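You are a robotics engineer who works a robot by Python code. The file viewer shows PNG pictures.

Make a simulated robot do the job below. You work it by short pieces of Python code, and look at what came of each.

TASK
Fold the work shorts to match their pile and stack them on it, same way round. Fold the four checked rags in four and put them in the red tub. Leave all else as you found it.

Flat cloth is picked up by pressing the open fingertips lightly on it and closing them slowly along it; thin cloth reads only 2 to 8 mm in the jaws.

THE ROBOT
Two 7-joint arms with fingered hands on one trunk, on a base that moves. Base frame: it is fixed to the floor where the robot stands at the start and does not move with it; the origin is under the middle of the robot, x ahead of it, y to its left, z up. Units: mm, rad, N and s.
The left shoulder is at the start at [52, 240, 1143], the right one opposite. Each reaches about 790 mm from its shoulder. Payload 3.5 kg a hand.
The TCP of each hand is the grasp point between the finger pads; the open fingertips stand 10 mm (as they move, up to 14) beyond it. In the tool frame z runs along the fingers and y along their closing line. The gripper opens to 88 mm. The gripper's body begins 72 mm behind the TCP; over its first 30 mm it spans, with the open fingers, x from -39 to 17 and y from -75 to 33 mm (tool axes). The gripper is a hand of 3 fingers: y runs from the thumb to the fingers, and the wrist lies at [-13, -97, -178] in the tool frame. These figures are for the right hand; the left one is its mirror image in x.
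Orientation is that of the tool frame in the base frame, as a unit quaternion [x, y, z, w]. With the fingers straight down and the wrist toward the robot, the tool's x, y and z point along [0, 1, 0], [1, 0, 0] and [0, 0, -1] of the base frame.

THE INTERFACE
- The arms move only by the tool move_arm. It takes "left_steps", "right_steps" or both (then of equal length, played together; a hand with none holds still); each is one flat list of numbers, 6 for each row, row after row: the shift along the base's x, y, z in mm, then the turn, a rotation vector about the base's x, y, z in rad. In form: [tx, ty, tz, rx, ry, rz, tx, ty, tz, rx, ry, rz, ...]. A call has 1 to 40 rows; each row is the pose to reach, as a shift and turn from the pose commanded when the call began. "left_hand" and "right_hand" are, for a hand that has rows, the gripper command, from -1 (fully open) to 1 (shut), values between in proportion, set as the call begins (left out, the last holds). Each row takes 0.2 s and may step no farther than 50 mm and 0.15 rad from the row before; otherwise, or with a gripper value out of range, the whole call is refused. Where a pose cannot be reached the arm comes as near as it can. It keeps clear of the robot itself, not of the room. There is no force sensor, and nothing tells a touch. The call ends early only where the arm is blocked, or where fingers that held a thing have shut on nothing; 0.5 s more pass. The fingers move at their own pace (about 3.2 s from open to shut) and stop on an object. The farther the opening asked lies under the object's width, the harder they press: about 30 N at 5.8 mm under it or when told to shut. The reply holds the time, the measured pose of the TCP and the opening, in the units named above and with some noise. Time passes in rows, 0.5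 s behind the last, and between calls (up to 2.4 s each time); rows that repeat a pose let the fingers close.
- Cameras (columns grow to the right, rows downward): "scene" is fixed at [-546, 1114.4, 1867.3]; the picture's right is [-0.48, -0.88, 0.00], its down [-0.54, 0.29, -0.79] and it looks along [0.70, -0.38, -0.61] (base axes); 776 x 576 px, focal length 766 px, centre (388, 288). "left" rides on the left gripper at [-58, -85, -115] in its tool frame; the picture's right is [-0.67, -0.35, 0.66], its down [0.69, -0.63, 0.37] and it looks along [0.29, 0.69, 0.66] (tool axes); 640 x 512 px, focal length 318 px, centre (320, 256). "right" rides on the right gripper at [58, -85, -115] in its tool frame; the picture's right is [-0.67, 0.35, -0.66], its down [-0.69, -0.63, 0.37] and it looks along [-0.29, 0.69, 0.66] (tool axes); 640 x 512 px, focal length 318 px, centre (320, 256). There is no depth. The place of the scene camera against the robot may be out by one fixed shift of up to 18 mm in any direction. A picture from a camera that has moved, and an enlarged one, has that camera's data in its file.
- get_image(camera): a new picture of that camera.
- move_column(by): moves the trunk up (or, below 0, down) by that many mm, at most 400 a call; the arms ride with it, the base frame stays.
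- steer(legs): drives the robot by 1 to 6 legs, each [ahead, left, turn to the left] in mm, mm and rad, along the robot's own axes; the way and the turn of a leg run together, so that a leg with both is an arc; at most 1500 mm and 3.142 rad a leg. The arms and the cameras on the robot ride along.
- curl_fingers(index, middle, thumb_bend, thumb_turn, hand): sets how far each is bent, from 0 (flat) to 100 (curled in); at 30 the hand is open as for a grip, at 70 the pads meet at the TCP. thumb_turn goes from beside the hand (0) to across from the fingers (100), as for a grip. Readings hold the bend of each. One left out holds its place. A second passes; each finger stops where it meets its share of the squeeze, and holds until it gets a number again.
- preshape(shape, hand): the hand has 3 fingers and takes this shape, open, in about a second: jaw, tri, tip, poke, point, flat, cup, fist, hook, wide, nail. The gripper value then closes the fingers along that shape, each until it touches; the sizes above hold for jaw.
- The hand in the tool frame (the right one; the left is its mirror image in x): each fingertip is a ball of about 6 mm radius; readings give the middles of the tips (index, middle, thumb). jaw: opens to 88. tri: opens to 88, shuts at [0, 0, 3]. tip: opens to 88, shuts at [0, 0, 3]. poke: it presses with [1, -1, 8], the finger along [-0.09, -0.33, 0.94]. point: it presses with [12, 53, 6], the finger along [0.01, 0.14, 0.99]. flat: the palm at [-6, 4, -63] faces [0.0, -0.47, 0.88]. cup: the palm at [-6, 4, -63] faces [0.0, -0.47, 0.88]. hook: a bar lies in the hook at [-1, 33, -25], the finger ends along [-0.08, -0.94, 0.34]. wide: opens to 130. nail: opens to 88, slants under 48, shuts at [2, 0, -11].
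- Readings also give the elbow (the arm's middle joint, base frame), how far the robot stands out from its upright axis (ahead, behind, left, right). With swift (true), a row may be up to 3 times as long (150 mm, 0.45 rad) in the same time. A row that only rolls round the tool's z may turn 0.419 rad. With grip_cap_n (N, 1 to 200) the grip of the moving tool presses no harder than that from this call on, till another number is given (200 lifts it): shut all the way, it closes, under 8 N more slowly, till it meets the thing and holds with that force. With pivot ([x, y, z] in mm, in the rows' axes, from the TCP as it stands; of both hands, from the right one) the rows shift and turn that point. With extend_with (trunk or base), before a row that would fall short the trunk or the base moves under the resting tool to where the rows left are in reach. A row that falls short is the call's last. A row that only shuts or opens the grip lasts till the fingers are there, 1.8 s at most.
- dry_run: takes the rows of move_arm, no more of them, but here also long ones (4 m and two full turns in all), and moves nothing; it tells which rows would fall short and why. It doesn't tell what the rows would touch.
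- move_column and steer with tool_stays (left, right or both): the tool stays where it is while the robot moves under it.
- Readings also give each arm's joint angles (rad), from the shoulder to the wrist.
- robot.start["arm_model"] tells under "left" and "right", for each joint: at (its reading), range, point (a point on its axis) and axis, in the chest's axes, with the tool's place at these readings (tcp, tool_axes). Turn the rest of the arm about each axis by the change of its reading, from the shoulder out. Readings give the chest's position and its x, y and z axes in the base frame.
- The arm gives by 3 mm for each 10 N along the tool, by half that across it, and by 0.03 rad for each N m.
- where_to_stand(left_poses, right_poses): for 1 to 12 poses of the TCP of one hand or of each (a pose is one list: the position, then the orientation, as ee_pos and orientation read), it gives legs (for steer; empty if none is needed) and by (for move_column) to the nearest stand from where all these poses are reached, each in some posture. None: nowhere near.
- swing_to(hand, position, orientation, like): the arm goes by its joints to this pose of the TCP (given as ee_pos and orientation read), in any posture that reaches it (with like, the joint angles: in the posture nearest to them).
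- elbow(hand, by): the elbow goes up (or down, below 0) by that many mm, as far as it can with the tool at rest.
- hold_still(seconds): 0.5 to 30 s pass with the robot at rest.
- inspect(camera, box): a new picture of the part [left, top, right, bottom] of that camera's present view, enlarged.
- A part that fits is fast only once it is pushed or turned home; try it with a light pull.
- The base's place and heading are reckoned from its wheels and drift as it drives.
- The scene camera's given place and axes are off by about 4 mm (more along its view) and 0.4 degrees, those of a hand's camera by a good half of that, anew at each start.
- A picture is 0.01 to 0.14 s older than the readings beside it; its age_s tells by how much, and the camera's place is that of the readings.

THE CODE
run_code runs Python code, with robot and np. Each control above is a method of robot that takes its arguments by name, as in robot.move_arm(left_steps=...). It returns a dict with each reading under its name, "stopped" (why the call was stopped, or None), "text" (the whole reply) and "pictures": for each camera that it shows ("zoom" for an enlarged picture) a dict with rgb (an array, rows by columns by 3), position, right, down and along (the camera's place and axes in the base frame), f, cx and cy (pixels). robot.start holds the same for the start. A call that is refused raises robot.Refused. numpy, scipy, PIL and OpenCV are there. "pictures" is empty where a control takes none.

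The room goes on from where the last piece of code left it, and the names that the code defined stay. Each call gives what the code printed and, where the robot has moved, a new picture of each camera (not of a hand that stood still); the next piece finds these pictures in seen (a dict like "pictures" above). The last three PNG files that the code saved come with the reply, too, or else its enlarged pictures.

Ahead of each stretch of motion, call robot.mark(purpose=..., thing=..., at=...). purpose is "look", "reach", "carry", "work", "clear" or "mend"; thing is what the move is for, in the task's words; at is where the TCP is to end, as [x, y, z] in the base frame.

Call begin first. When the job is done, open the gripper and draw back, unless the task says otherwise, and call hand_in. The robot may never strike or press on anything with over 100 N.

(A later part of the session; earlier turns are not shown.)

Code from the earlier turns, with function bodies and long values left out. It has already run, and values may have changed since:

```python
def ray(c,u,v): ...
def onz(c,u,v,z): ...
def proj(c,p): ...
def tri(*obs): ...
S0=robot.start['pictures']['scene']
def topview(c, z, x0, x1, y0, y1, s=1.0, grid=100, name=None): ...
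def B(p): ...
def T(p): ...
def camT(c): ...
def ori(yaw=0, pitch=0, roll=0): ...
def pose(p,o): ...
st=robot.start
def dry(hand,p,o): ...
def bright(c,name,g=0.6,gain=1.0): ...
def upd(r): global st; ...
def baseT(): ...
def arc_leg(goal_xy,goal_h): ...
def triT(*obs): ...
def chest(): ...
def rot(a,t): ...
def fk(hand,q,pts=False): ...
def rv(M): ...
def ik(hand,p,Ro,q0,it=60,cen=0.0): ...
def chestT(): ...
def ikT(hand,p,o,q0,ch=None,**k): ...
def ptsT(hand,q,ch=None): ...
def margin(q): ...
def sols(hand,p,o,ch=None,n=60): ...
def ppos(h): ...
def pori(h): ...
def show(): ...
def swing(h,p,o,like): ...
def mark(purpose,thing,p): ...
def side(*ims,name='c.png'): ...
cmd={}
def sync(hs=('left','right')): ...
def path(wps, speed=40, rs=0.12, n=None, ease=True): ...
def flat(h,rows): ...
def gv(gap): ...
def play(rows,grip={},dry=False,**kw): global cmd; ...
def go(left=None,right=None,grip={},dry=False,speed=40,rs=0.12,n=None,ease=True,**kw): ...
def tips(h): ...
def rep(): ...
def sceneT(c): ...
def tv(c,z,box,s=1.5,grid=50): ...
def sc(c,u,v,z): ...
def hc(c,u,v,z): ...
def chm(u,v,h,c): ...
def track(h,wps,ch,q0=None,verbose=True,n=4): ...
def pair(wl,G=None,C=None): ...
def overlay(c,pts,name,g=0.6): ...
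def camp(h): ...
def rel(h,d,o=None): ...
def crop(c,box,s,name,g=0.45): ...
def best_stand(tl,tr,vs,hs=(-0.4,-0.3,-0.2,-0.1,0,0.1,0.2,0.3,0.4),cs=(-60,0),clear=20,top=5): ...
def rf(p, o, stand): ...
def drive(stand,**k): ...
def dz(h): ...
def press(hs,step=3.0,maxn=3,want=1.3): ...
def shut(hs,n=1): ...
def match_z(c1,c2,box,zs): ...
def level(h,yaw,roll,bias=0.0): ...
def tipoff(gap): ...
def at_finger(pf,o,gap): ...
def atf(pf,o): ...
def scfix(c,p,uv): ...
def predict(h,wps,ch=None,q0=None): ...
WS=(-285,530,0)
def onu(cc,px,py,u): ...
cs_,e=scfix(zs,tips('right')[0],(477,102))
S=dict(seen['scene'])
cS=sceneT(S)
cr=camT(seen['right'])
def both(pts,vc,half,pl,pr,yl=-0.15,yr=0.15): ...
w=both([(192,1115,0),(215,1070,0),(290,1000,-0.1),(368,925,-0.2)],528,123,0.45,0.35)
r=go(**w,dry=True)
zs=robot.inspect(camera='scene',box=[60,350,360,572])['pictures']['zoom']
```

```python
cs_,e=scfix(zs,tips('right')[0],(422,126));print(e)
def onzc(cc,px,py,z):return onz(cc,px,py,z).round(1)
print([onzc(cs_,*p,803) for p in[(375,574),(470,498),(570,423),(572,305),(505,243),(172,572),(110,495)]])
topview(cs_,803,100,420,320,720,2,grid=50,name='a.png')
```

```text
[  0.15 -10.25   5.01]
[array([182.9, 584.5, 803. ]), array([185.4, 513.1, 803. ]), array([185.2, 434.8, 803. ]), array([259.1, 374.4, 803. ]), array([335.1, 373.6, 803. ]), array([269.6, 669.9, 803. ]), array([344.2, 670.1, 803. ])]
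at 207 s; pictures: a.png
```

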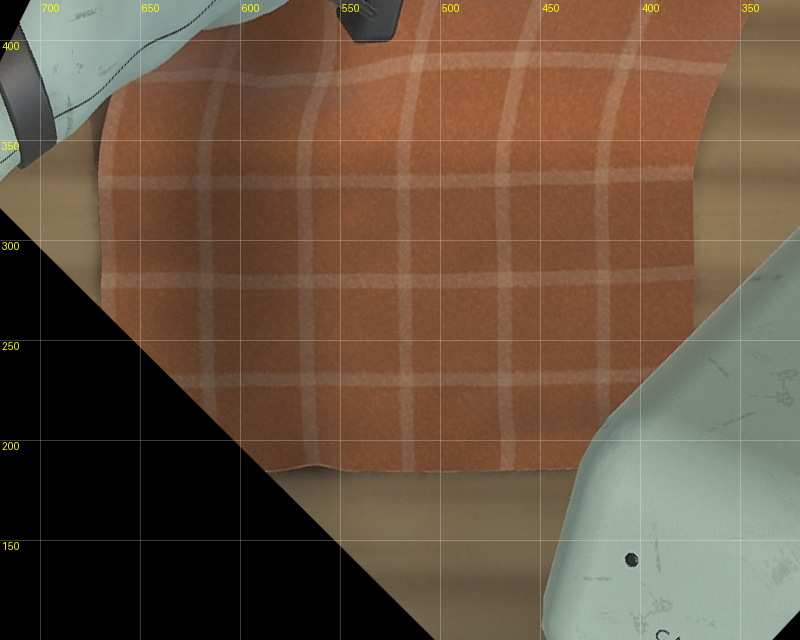

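```python
w=both([(315,922,-0.1),(250,880,0.05),(215,840,0.12),(204,820,0.15)],527,123,0.45,0.4)
r=go(**w,dry=True)
if 'every row' in r['text']:go(**w,speed=24);show()
zs=robot.inspect(camera='scene',box=[80,400,320,576])['pictures']['zoom'];bright(zs,'a.png',0.6,1.3)
```

```text
DRY every row is in reach
left 
STOPPED stopped in row 10 (right hand): the arm was blocked; the commanded pose is now the measured one
['stopped in row 10 (right hand): the arm was blocked; the commanded pose is now the measured one']
left [210.2 650.2 831.1] yaw,pitch,roll [-0.15  0.59 -0.  ] gap 0.0 q [ 0.87  0.97 -0.98  2.46  0.35 -1.72  1.88] elbow [ -9. 971. 897.]
right [211.1 404.1 833.4] yaw,pitch,roll [ 0.15  0.53 -0.  ] gap 0.0 q [ 0.74  0.88 -0.77  2.45  0.43 -1.71  1.67] elbow [-30.  95. 864.]
base (array([-286.5,  528.6]), -0.005) chest [-232.  530. 1047.] pitch 0.276 [-132.0, 322.0] t 209.8
at 210 s; pictures: scene, right, left, a.png
```

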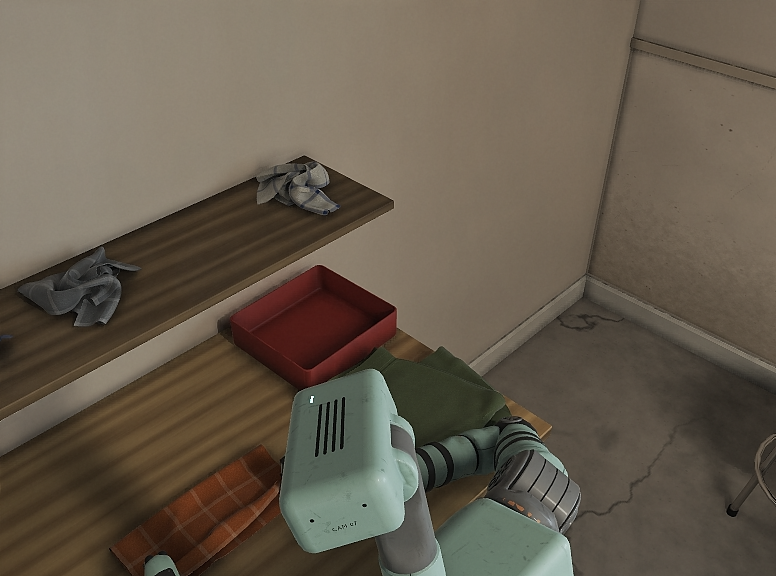

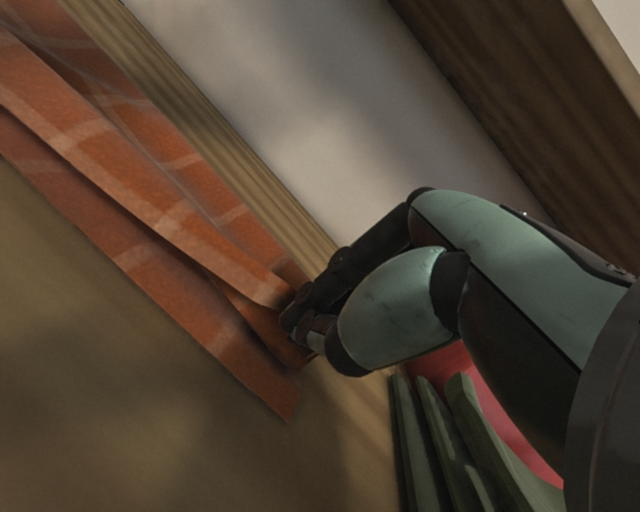

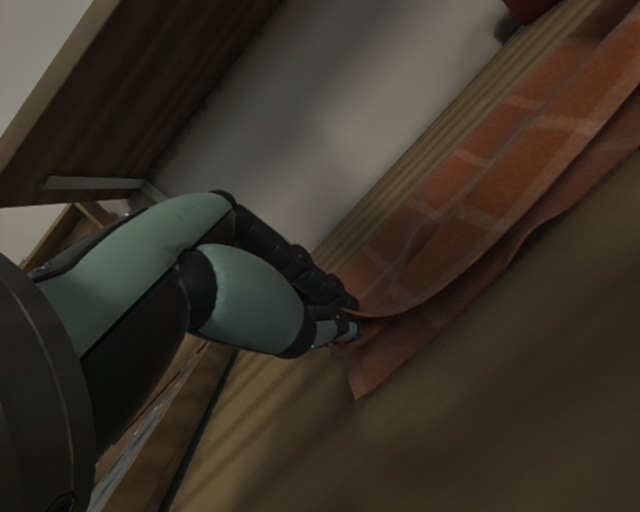

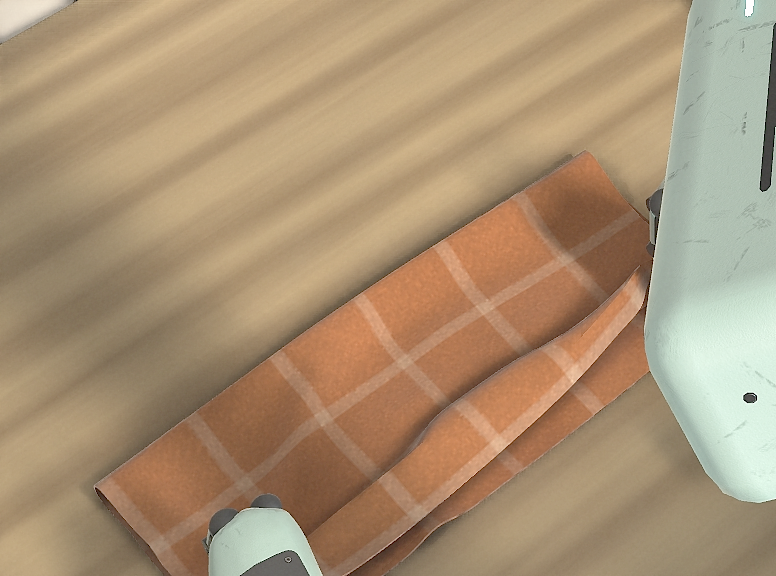

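```python
mark('mend','checked rag (orange)',[202,404,820])
r=upd(robot.elbow(hand='right',by=130));print([l for l in r['text'].split('\n') if 'elbow' in l])
r=upd(robot.elbow(hand='left',by=100));sync();show()
P15=dict(left=robot.get_image(camera='left')['pictures']['left'],right=robot.get_image(camera='right')['pictures']['right'])
side(tv(P15['left'],803,(140,360,500,720),2),tv(P15['right'],803,(140,360,330,550),2),name='a.png')
```

```text
['left_elbow: [-123.0, 1319.0, 898.0]', 'right_elbow: [172.0, 479.0, 998.0]']
left [210.4 649.  832. ] yaw,pitch,roll [-0.15  0.59 -0.  ] gap 0.0 q [ 1.32  1.11 -1.46  2.47  0.43 -1.81  2.31] elbow [ 43. 968. 993.]
right [211.6 402.3 834. ] yaw,pitch,roll [0.15 0.54 0.  ] gap 0.0 q [ 1.31  1.13 -1.4   2.48  0.5  -1.76  2.24] elbow [ 38.  82. 996.]
base (array([-286.5,  528.6]), -0.005) chest [-231.  528. 1046.] pitch 0.278 [-132.0, 322.0] t 212.1
at 212 s; pictures: scene, a.png
```

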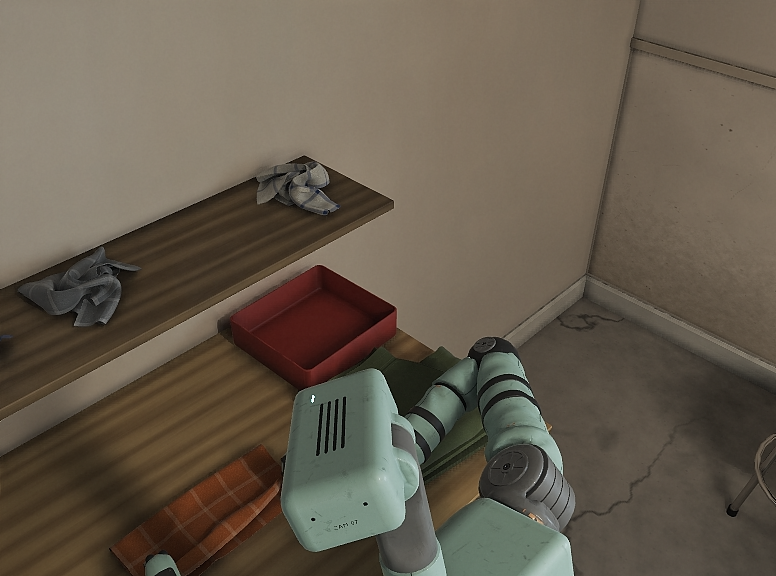

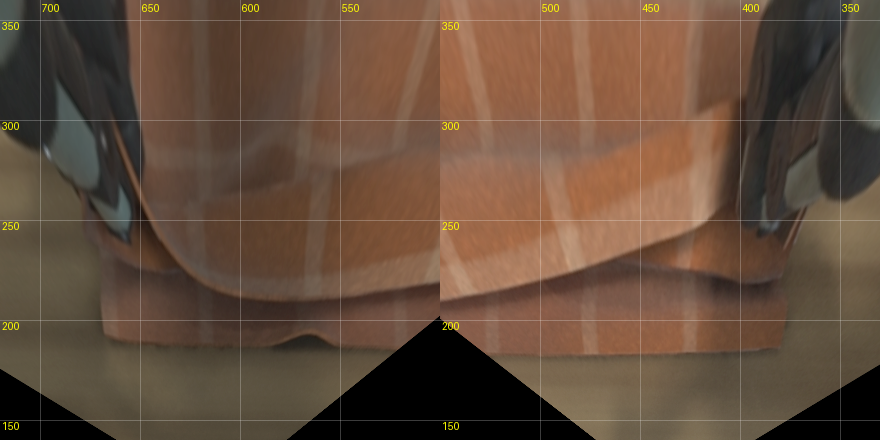

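```python
def boxd(p,lo,hi):return float(np.linalg.norm(np.maximum(np.maximum(np.array(lo)-p,p-np.array(hi)),0)))
OBS={'table':([-20,-20,760],[640,1800,802]),'pile':([30,-20,800],[340,320,858]),'tub':([350,0,800],[610,255,862]),'shelf':([375,-15,1100],[640,856,1121]),'bottles':([25,870,800],[175,1230,872]),'case':([205,865,800],[560,1250,855]),'lid':([535,865,800],[640,1250,1160]),'wall':([635,-500,0],[700,2000,2500])}
def check(rows,ch=None):
    worst=[];qe={}
    for h in rows:
        q=np.array(st[h+'_joint angles']);m=(1e9,)
        for i,(p,o) in enumerate(rows[h]):
            q,e,a=ikT(h,p,o,q,ch,it=20);P=ptsT(h,q,ch)
            bodies=[('elbow',P[3],65),('fore',(P[3]+P[5])/2,50),('upper',(P[1]+P[3])/2,55),('wrist',P[5],55),('cam',p+o.apply([58 if h=='right' else -58,-92,-122]),24),('palm',p+o.apply([0,-25,-95]),38)]
            for n_,c,r_ in bodies:
                for k,(lo,hi) in OBS.items():
                    d=boxd(c,lo,hi)-r_
                    if d<m[0]:m=(round(d),h,n_,k,i)
        worst.append(m);qe[h]=(q,P[3].round())
    return worst,qe
def mv(rows=None,grip={},minclear=12,speed=35,rs=0.12,hold=0,force=False,**w):
    kw={k:w.pop(k) for k in list(w) if k not in('left','right')}
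    if rows is None:rows=path(w,speed,rs)
    if hold:rows={h:[cmd[h]]*hold+rows[h] for h in rows}
    worst,qe=check(rows);r=robot.dry_run(**{h+'_steps':flat(h,rows[h][:40]) for h in rows})
    ok='every row' in r['text'] and min(x[0] for x in worst)>=minclear
    if not ok or min(x[0] for x in worst)<30:print(worst,r['text'].split('fingertips')[0][:300],qe)
    if not ok and not force:print('NOT MOVED');return False
    r=play(rows,grip,**kw);return not r.get('stopped')
print(onzc(cs_,0,0,810) if 0 else '',[onz(sceneT(zs),*p,810).round() for p in[(95,488),(585,152)]])
mark('work','checked rag (orange)',[200,402,819])
ok=mv(**both([(200,819,0)],526,123,0.42,0.42),speed=10)
if ok:
    mark('clear','checked rag (orange)',[200,402,880])
    w=both([(199,824,0),(196,835,-0.1),(200,885,-0.3)],526,123,0.42,0.42)
    mv(**w,grip={'left':gv(28),'right':gv(28)},hold=3,speed=16);show()
zs=robot.inspect(camera='scene',box=[80,400,320,576])['pictures']['zoom'];bright(zs,'a.png',0.6,1.3)
```

```text
[array([314., 682., 810.]), array([316., 384., 810.])]
left [199.7 648.8 884.9] yaw,pitch,roll [-0.15  0.11  0.  ] gap 28.5 q [ 1.66  1.2  -1.28  2.4   1.35 -1.66  2.04] elbow [  53.  962. 1083.]
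right [200.2 403.2 885.2] yaw,pitch,roll [ 0.15  0.12 -0.  ] gap 28.8 q [ 1.63  1.21 -1.25  2.4   1.34 -1.67  2.01] elbow [  48.   89. 1078.]
base (array([-286.5,  528.6]), -0.005) chest [-231.  528. 1047.] pitch 0.277 [-132.0, 322.0] t 216.3
at 216 s; pictures: scene, right, left, a.png
```

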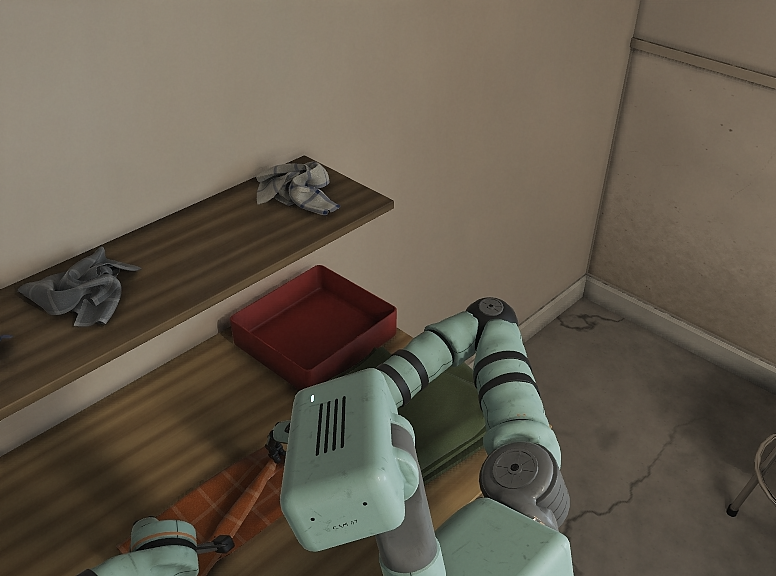

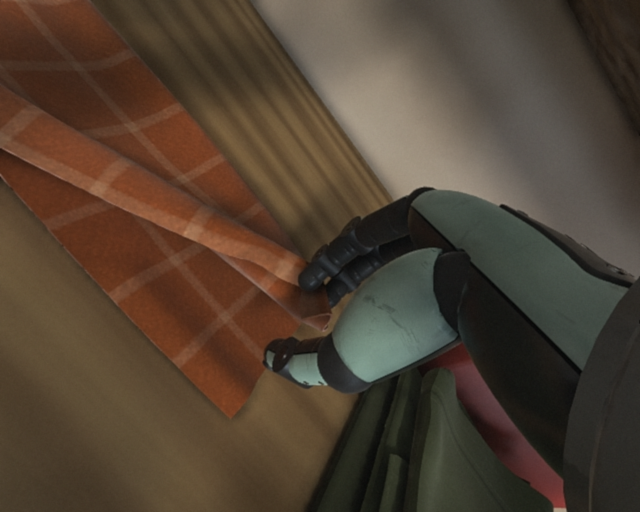

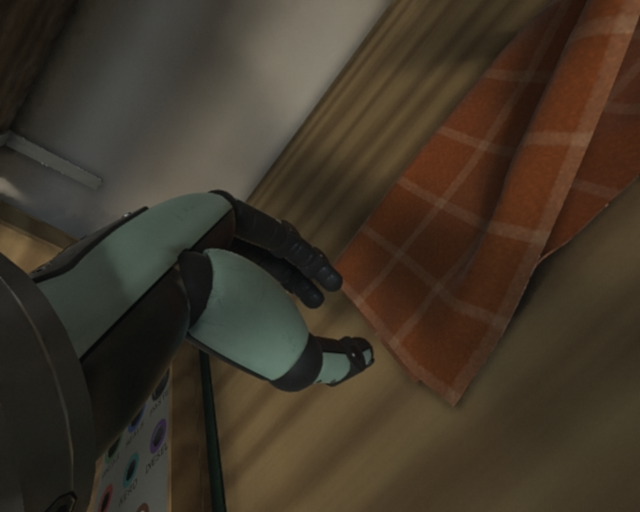

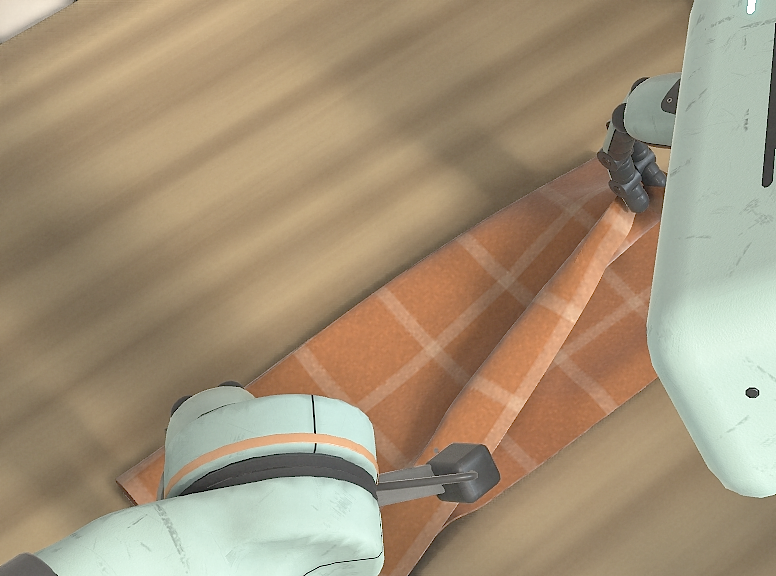

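```python
z2=robot.inspect(camera='right',box=[240,230,380,350])['pictures']['zoom'];bright(z2,'a.png',0.55,1.4)
z4=robot.inspect(camera='scene',box=[215,410,335,500])['pictures']['zoom'];bright(z4,'b.png',0.6,1.3)
print(st['right_fingertips'],st['right_bend'])
```

```text
[[4.6, 19.7, 3.1], [-9.0, 20.5, 2.3], [1.3, -21.8, 3.1]] [58.0, 57.0, 58.0, 100.0]
at 216 s; pictures: a.png, b.png
```

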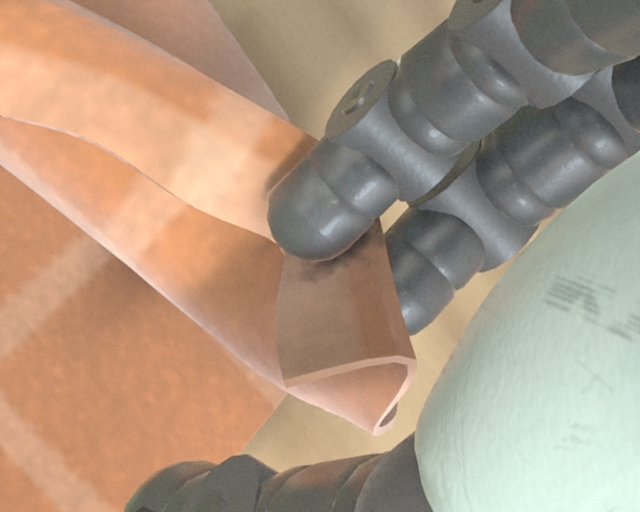

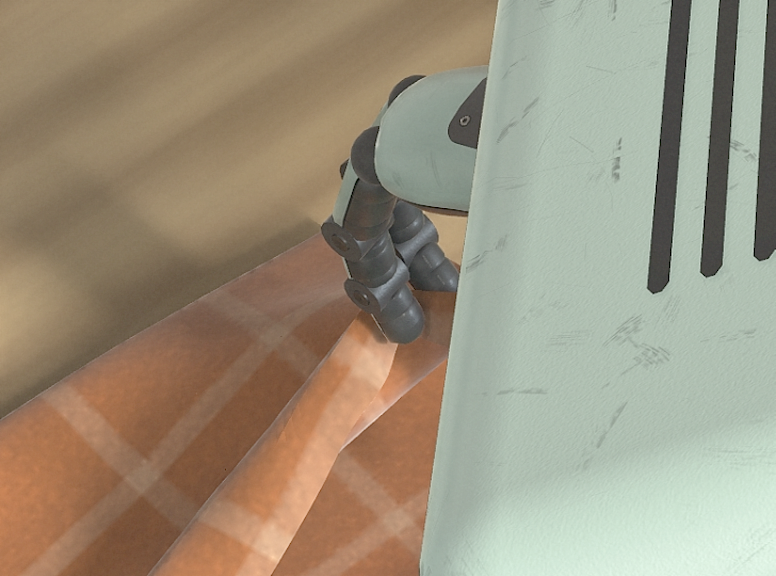

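```python
mark('mend','checked rag (orange)',[182,402,820])
mv(right=[([186,402,850],ori(0.15,0.05)),([180,401,820],ori(0.15,0.0))],speed=20)
upd(robot.curl_fingers(index=40,middle=60,hand='right'));print(st['right_fingertips'])
z2=robot.inspect(camera='right',box=[160,200,400,420])['pictures']['zoom'];bright(z2,'a.png',0.55,1.4)
```

```text
[[4.6, 38.4, 2.8], [-9.2, 16.8, 2.2], [1.3, -21.8, 3.1]]
at 219 s; pictures: scene, right, a.png
```

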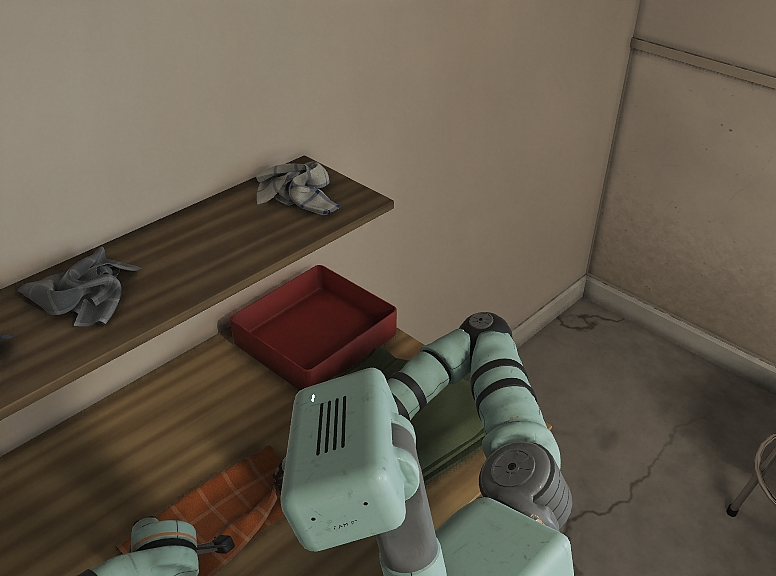

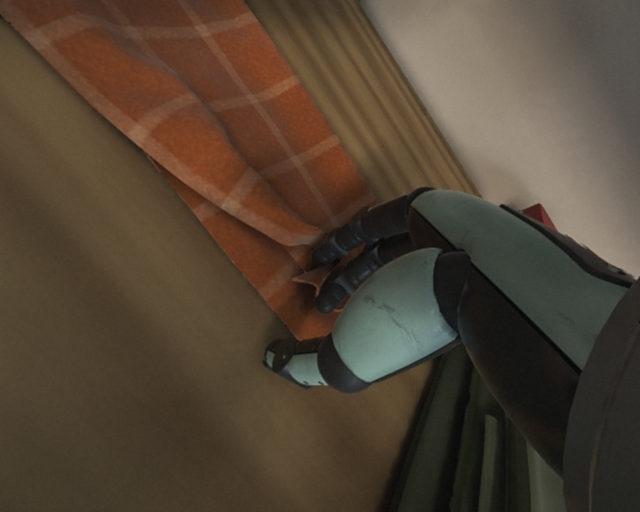

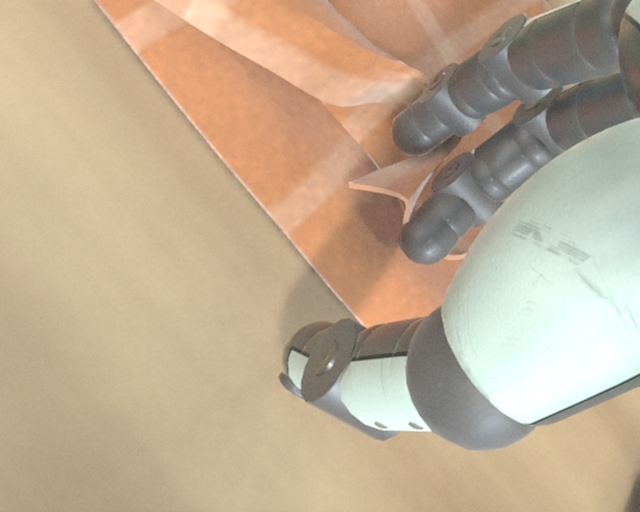

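```python
mv(right=[([162,400,823],ori(0.15,0.0)),([158,400,850],ori(0.15,0.0)),([165,402,880],ori(0.15,0.0))],speed=14)
z2=robot.inspect(camera='right',box=[120,160,400,440])['pictures']['zoom'];bright(z2,'a.png',0.55,1.4)
```

```text
at 221 s; pictures: scene, right, a.png
```

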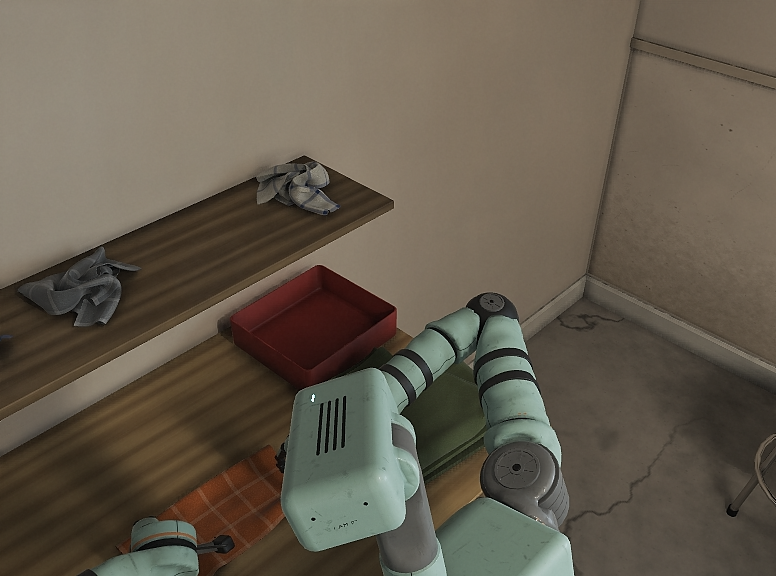

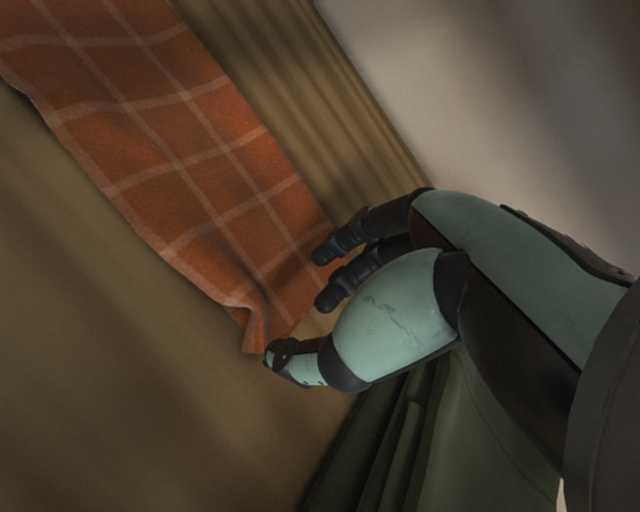

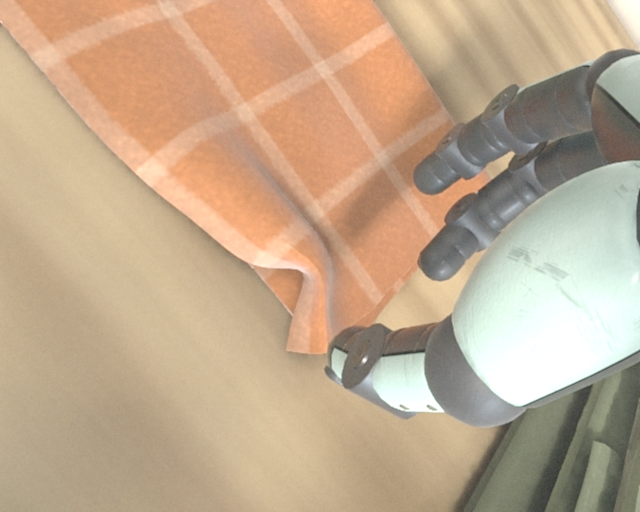

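```python
P16=dict(left=robot.get_image(camera='left')['pictures']['left'],right=robot.get_image(camera='right')['pictures']['right'])
side(tv(P16['left'],805,(130,360,480,720),2),tv(P16['right'],805,(130,360,340,620),2),name='a.png')
print([sc(S0,u,v,861) for u,v in[(320,265),(396,308),(308,371),(231,318)]])
```

```text
[array([602.9,  -6. , 861. ]), array([375.2, -18.3, 861. ]), array([359.4, 233.8, 861. ]), array([590.6, 244.9, 861. ])]
at 221 s; pictures: a.png
```

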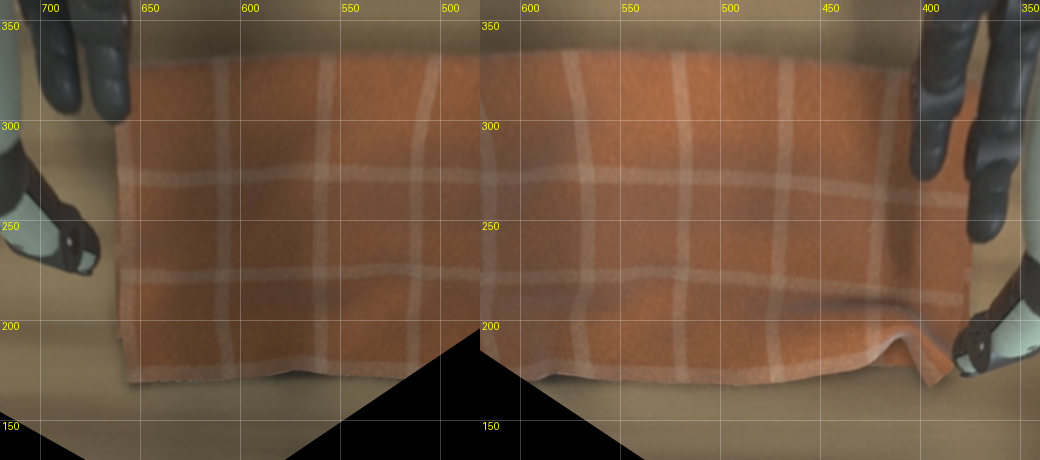

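```python
mark('reach','checked rag (orange)',[250,518,810])
oR=ori(1.57,0.015)
mv(right=[([225,470,870],ori(1.0,0)),([250,518,840],oR),([250,518,809.5],oR)],left=[([190,680,900],ori(-0.4,0.1)),([190,700,905],ori(-0.6,0.1)),([190,705,905],ori(-0.65,0.1))],grip={'right':gv(40)},speed=25);rep();print(tips('right').round(1))
```

```text
left cmd z 905.0 dev [ 0.1 -0.3  0. ] gap 28.5 [57.0, 57.0, 57.0, 100.0] tips z [904.  904.3 900.5] rot [-1. -2. -2.]
right cmd z 809.5 dev [-0.2  0.8  2.1] gap 39.6 [52.0, 52.0, 52.0, 100.0] tips z [808.5 809.1 808.5] rot [-5.  3.  4.]
[[244.6 544.8 808.5]
 [258.8 545.1 809.1]
 [250.  493.1 808.5]]
at 225 s; pictures: scene, right, left
```

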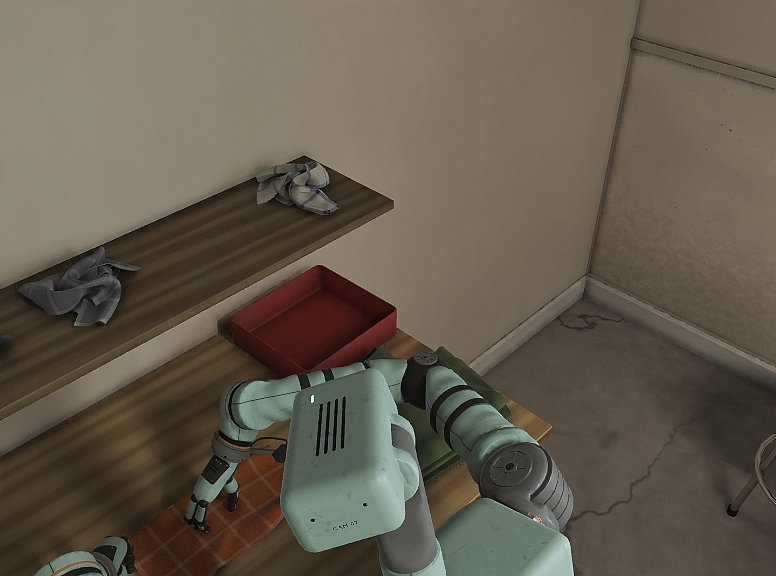

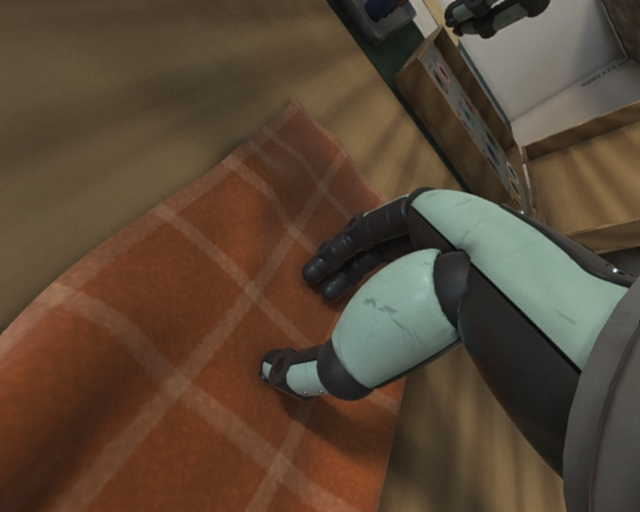

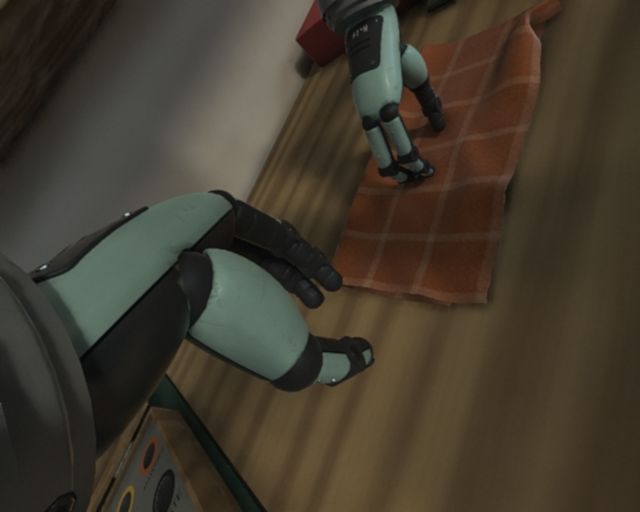

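```python
shut(['right']);rep();print(st['right_fingertips'])
z2=robot.inspect(camera='left',box=[320,20,580,320])['pictures']['zoom'];bright(z2,'a.png',0.55,1.4)
```

```text
left cmd z 905.0 dev [-0.1 -0.4  0.1] gap 28.5 [57.0, 57.0, 57.0, 100.0] tips z [904.1 904.4 900.6] rot [-1. -2. -2.]
right cmd z 809.5 dev [0.  1.2 2.5] gap 0.0 [71.0, 71.0, 68.0, 100.0] tips z [808.9 808.5 809. ] rot [-2.  4.  4.]
[[5.5, 0.2, 3.1], [-9.0, 2.3, 3.5], [-1.0, -11.0, 2.9]]
at 228 s; pictures: scene, right, a.png
```

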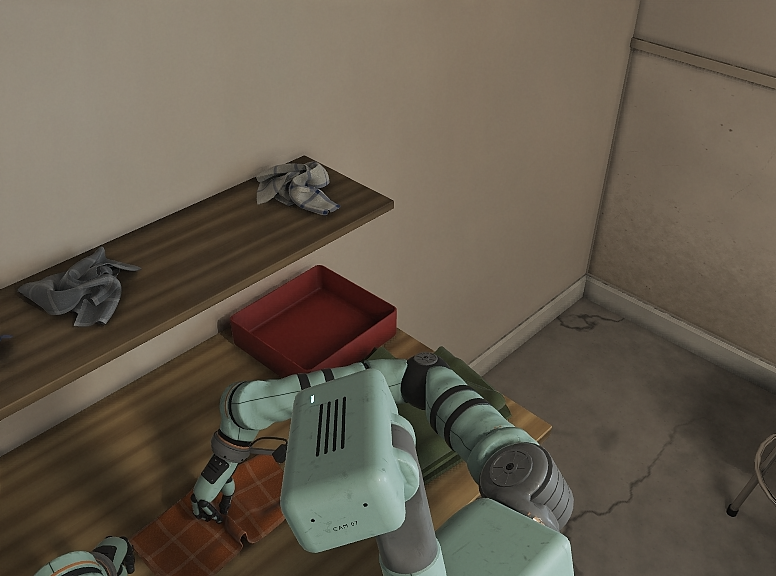

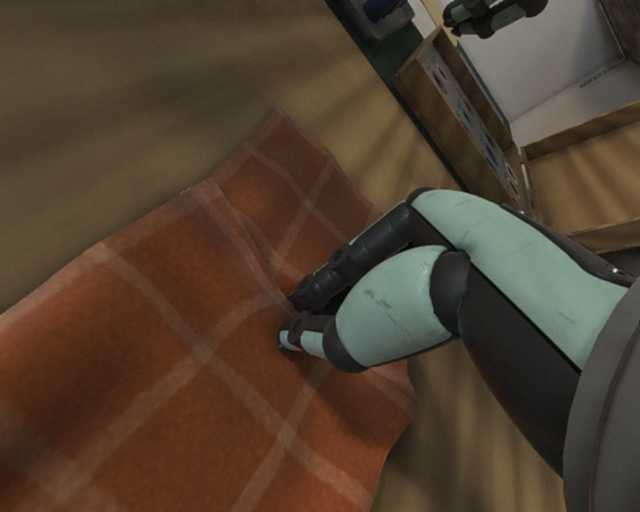

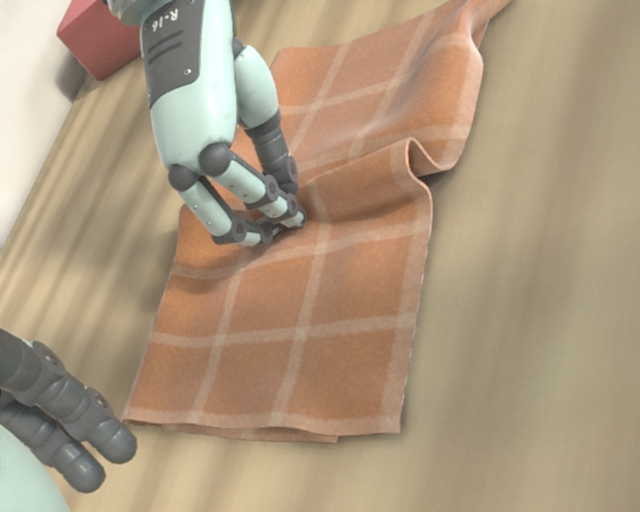

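```python
mark('carry','checked rag (orange)',[445,125,826])
mv(right=[([250,518,900],ori(1.57,0.015)),([250,510,985],ori(1.45,0.1))],speed=25);print(st['right_fingertips'])
z2=robot.get_image(camera='left')['pictures']['left'];bright(z2,'a.png',0.55,1.4)
```

```text
[[5.7, 0.2, 2.4], [-9.0, 2.3, 3.5], [-0.8, -10.5, 3.1]]
at 231 s; pictures: scene, right, a.png
```

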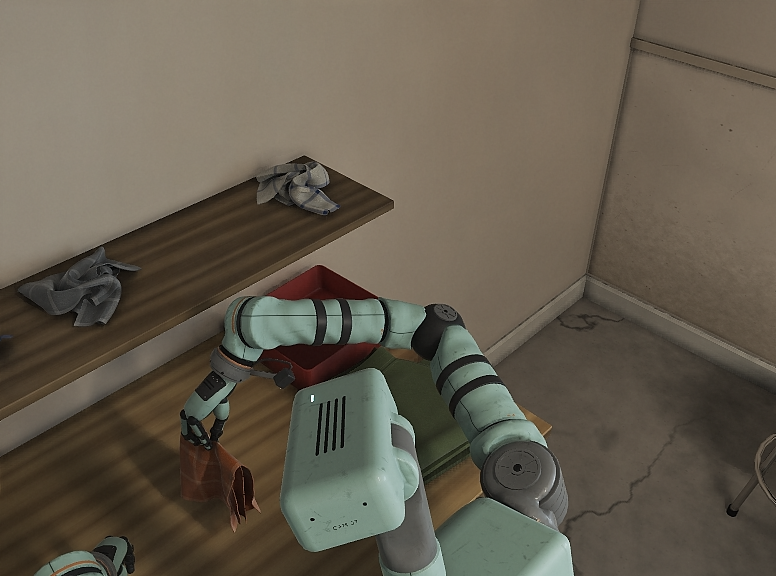

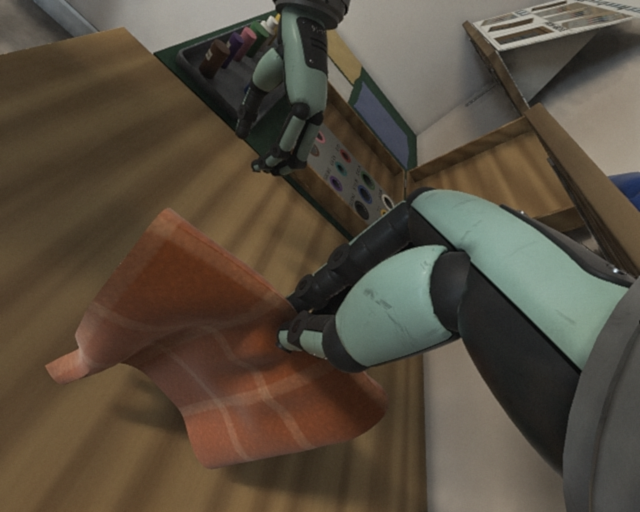

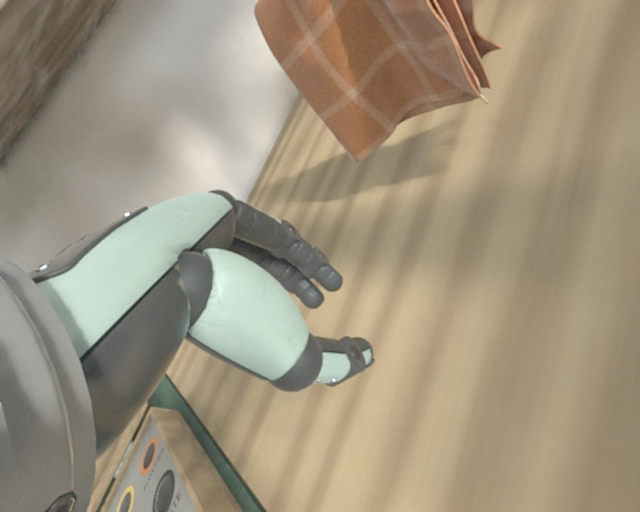

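```python
def check(rows,ch=None):
    worst=[];qe={}
    for h in rows:
        q=np.array(st[h+'_joint angles']);m=(1e9,)
        for i,(p,o) in enumerate(rows[h]):
            q,e,a=ikT(h,p,o,q,ch,it=20);P=ptsT(h,q,ch)
            bodies=[('elbow',P[3],65),('fore',(P[3]+P[5])/2,50),('fore2',(P[3]+3*P[5])/4,48),('upper',(P[1]+P[3])/2,55),('wrist',P[5],55),('cam',p+o.apply([58 if h=='right' else -58,-92,-122]),24),('palm',p+o.apply([0,-25,-95]),38),('back',p+o.apply([0,10,-92]),25),('knuckle',p+o.apply([0,36,-55]),14)]
            for n_,c,r_ in bodies:
                for k,(lo,hi) in OBS.items():
                    if k=='tub' and n_ in('palm','back','knuckle') and 385<c[0]<580 and 25<c[1]<220:continue
                    d=boxd(c,lo,hi)-r_
                    if d<m[0]:m=(round(d),h,n_,k,i)
        worst.append(m);qe[h]=(q,P[3].round())
    return worst,qe
zs=robot.inspect(camera='scene',box=[150,410,310,530])['pictures']['zoom'];bright(zs,'a.png',0.6,1.3)
mv(right=[([270,330,1020],ori(0.7,0.4)),([330,130,1016],ori(-0.05,0.8))],speed=32);show()
```

```text
left [190.2 703.6 905.1] yaw,pitch,roll [-0.65  0.1  -0.  ] gap 28.5 q [ 1.51  1.58 -1.15  2.36  1.5  -0.96  0.95] elbow [ -41. 1029. 1105.]
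right [ 330.2  130.8 1015.9] yaw,pitch,roll [-0.04  0.8  -0.  ] gap 0.0 q [ 0.9   1.84 -0.68  2.06  0.34 -0.69  1.88] elbow [-124.    3. 1119.]
base (array([-286.5,  528.6]), -0.005) chest [-232.  528. 1048.] pitch 0.275 [-132.0, 322.0] t 236.1
at 237 s; pictures: scene, right, a.png
```

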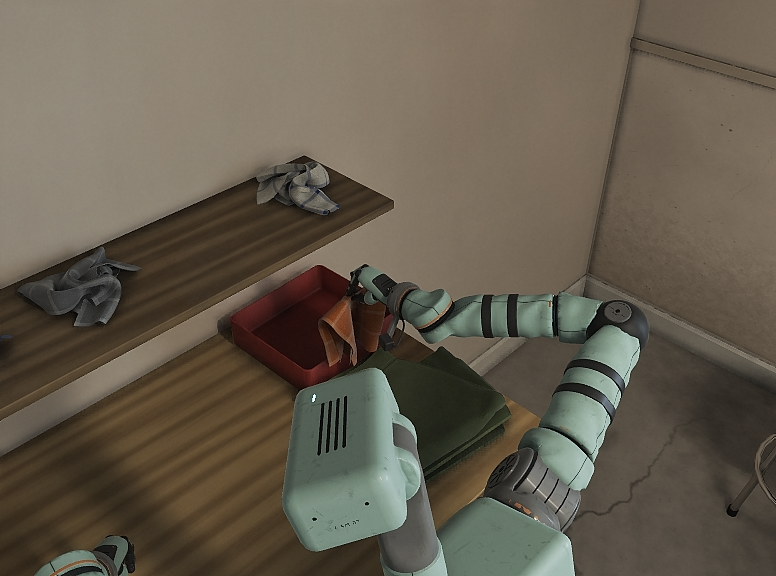

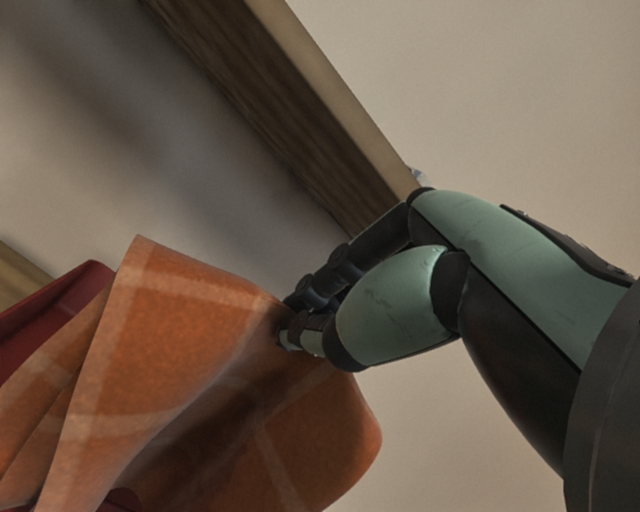

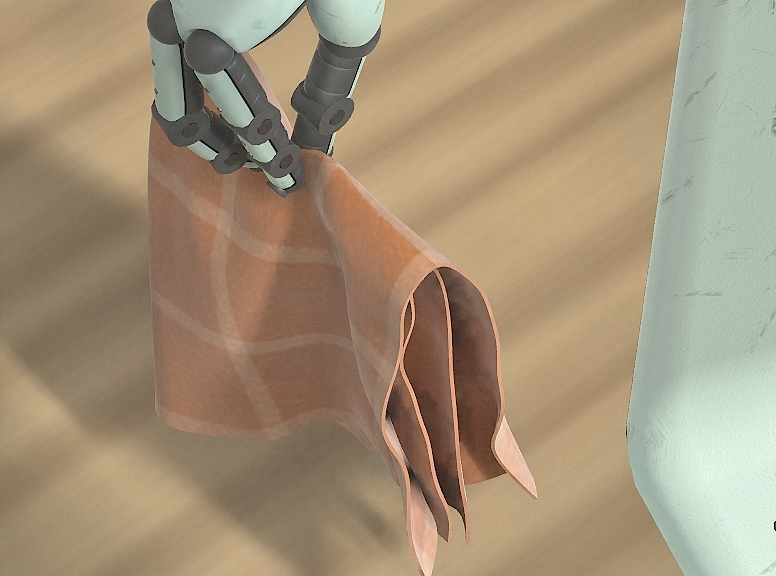

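```python
c=seen['right'];print(hc(c,92,260,861),hc(c,0,313,861))
def tubpath(v,zf=0,uend=518,yaw=-0.1):
    return [([352,v,1008+0],ori(yaw,0.42)),([400,v,968+zf*0.6],ori(yaw,0.36)),([440,v,912+zf],ori(yaw,0.3)),([488,v,858+zf],ori(yaw,0.3)),([uend,v,826+zf],ori(yaw,0.3))]
rows=path(dict(right=tubpath(135)),25)
print(check(rows));play(rows,dry=True)
```

```text
[596.6 245.2 861. ] [442.3 242.1 861. ]
([(9, 'right', 'back', 'shelf', 5)], {'right': (array([ 1.4 ,  0.87, -0.92,  0.68,  1.25, -0.68,  0.48]), array([ 86., 145., 992.]))})
DRY every row is in reach
right
at 237 s; pictures: scene
```

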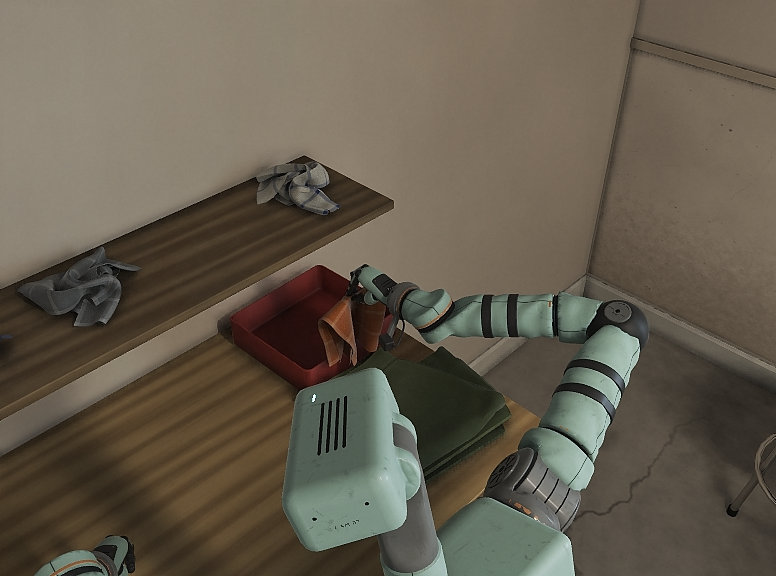

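```python
def tubpath(v,zf=0,uend=522,yaw=-0.1):
    return [([355,v,1006],ori(yaw,0.5)),([398,v,964+zf*0.4],ori(yaw,0.46)),([440,v,910+zf],ori(yaw,0.36)),([490,v,858+zf],ori(yaw,0.3)),([uend,v,826+zf],ori(yaw,0.3))]
mv(right=tubpath(130),speed=24);show()
zs=robot.inspect(camera='scene',box=[220,255,410,400])['pictures']['zoom'];bright(zs,'a.png',0.6,1.3)
```

```text
[(18, 'right', 'back', 'shelf', 4)] every row is in reach
right  {'right': (array([ 1.43,  0.85, -0.94,  0.61,  1.31, -0.65,  0.4 ]), array([ 91., 153., 995.]))}
left [190.3 704.1 904.9] yaw,pitch,roll [-0.65  0.1  -0.  ] gap 28.5 q [ 1.51  1.58 -1.14  2.36  1.51 -0.96  0.95] elbow [ -42. 1031. 1105.]
right [522.6 130.4 826.2] yaw,pitch,roll [-0.1   0.31  0.  ] gap 0.0 q [ 1.42  0.88 -0.97  0.66  1.32 -0.65  0.44] elbow [ 86. 147. 997.]
base (array([-286.5,  528.6]), -0.005) chest [-231.  528. 1047.] pitch 0.277 [-132.0, 322.0] t 240.2
at 240 s; pictures: scene, right, a.png
```

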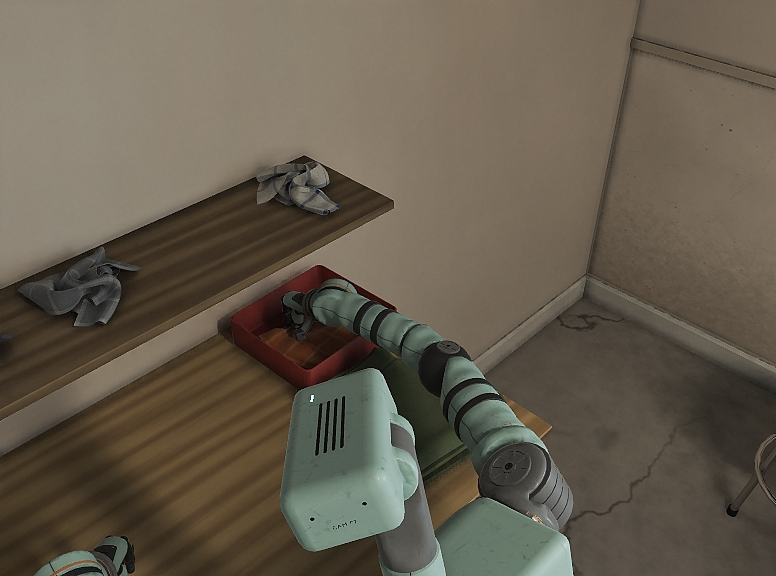

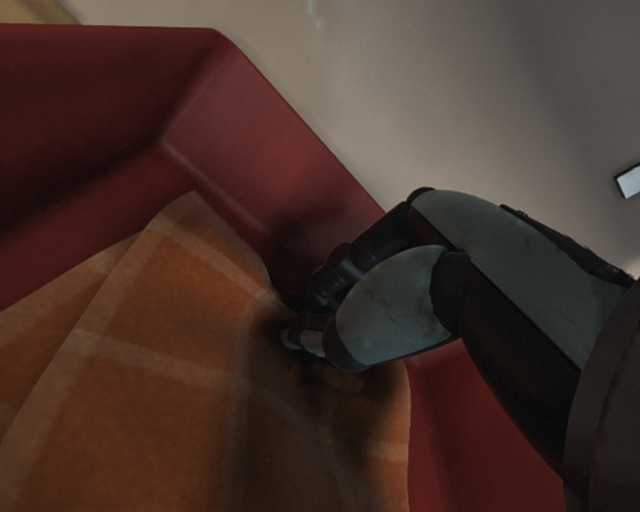

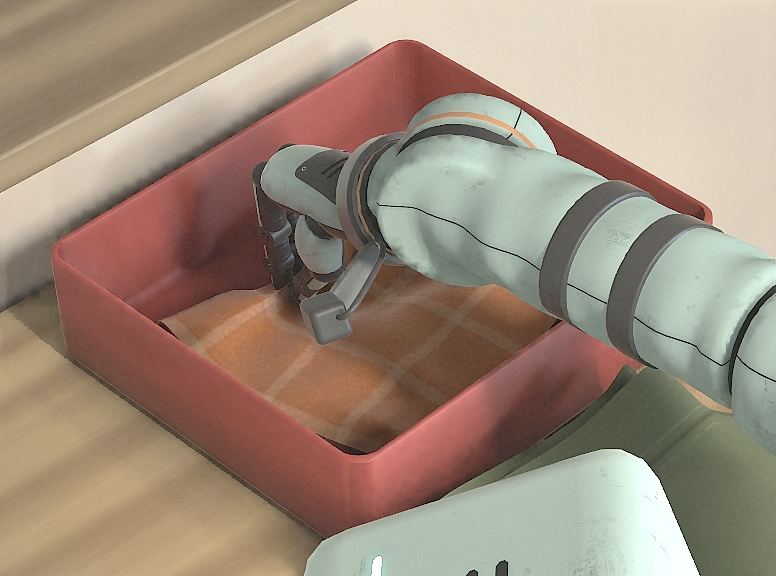

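```python
mv(right=[([536,128,826],ori(-0.1,0.35))],speed=10)
mark('clear','checked rag (orange)',[400,150,930])
mv(right=[([538,128,836],ori(-0.1,0.36)),([530,128,875],ori(-0.1,0.38)),([450,135,905],ori(-0.1,0.36))],grip={'right':gv(36)},hold=4,speed=22);show()
zs=robot.inspect(camera='scene',box=[220,255,410,400])['pictures']['zoom'];bright(zs,'a.png',0.6,1.3)
bright(robot.get_image(camera='right')['pictures']['right'],'b.png',0.5,1.5)
```

```text
[(23, 'right', 'cam', 'tub', 1)] every row is in reach
right  {'right': (array([ 1.46,  0.79, -0.94,  0.47,  1.36, -0.56,  0.26]), array([101., 171., 994.]))}
[(23, 'right', 'cam', 'tub', 0)] every row is in reach
right  {'right': (array([ 1.33,  1.27, -0.96,  1.36,  1.13, -0.86,  0.99]), array([  20.,   58., 1035.]))}
left [190.3 703.7 905.1] yaw,pitch,roll [-0.65  0.1  -0.  ] gap 28.5 q [ 1.51  1.58 -1.14  2.36  1.51 -0.96  0.95] elbow [ -41. 1030. 1104.]
right [449.9 135.1 905.2] yaw,pitch,roll [-0.1   0.36 -0.  ] gap 37.2 q [ 1.34  1.28 -0.98  1.37  1.13 -0.85  1.  ] elbow [  16.   57. 1040.]
base (array([-286.5,  528.6]), -0.005) chest [-231.  528. 1047.] pitch 0.277 [-132.0, 322.0] t 245.9
at 246 s; pictures: scene, right, a.png, b.png
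```

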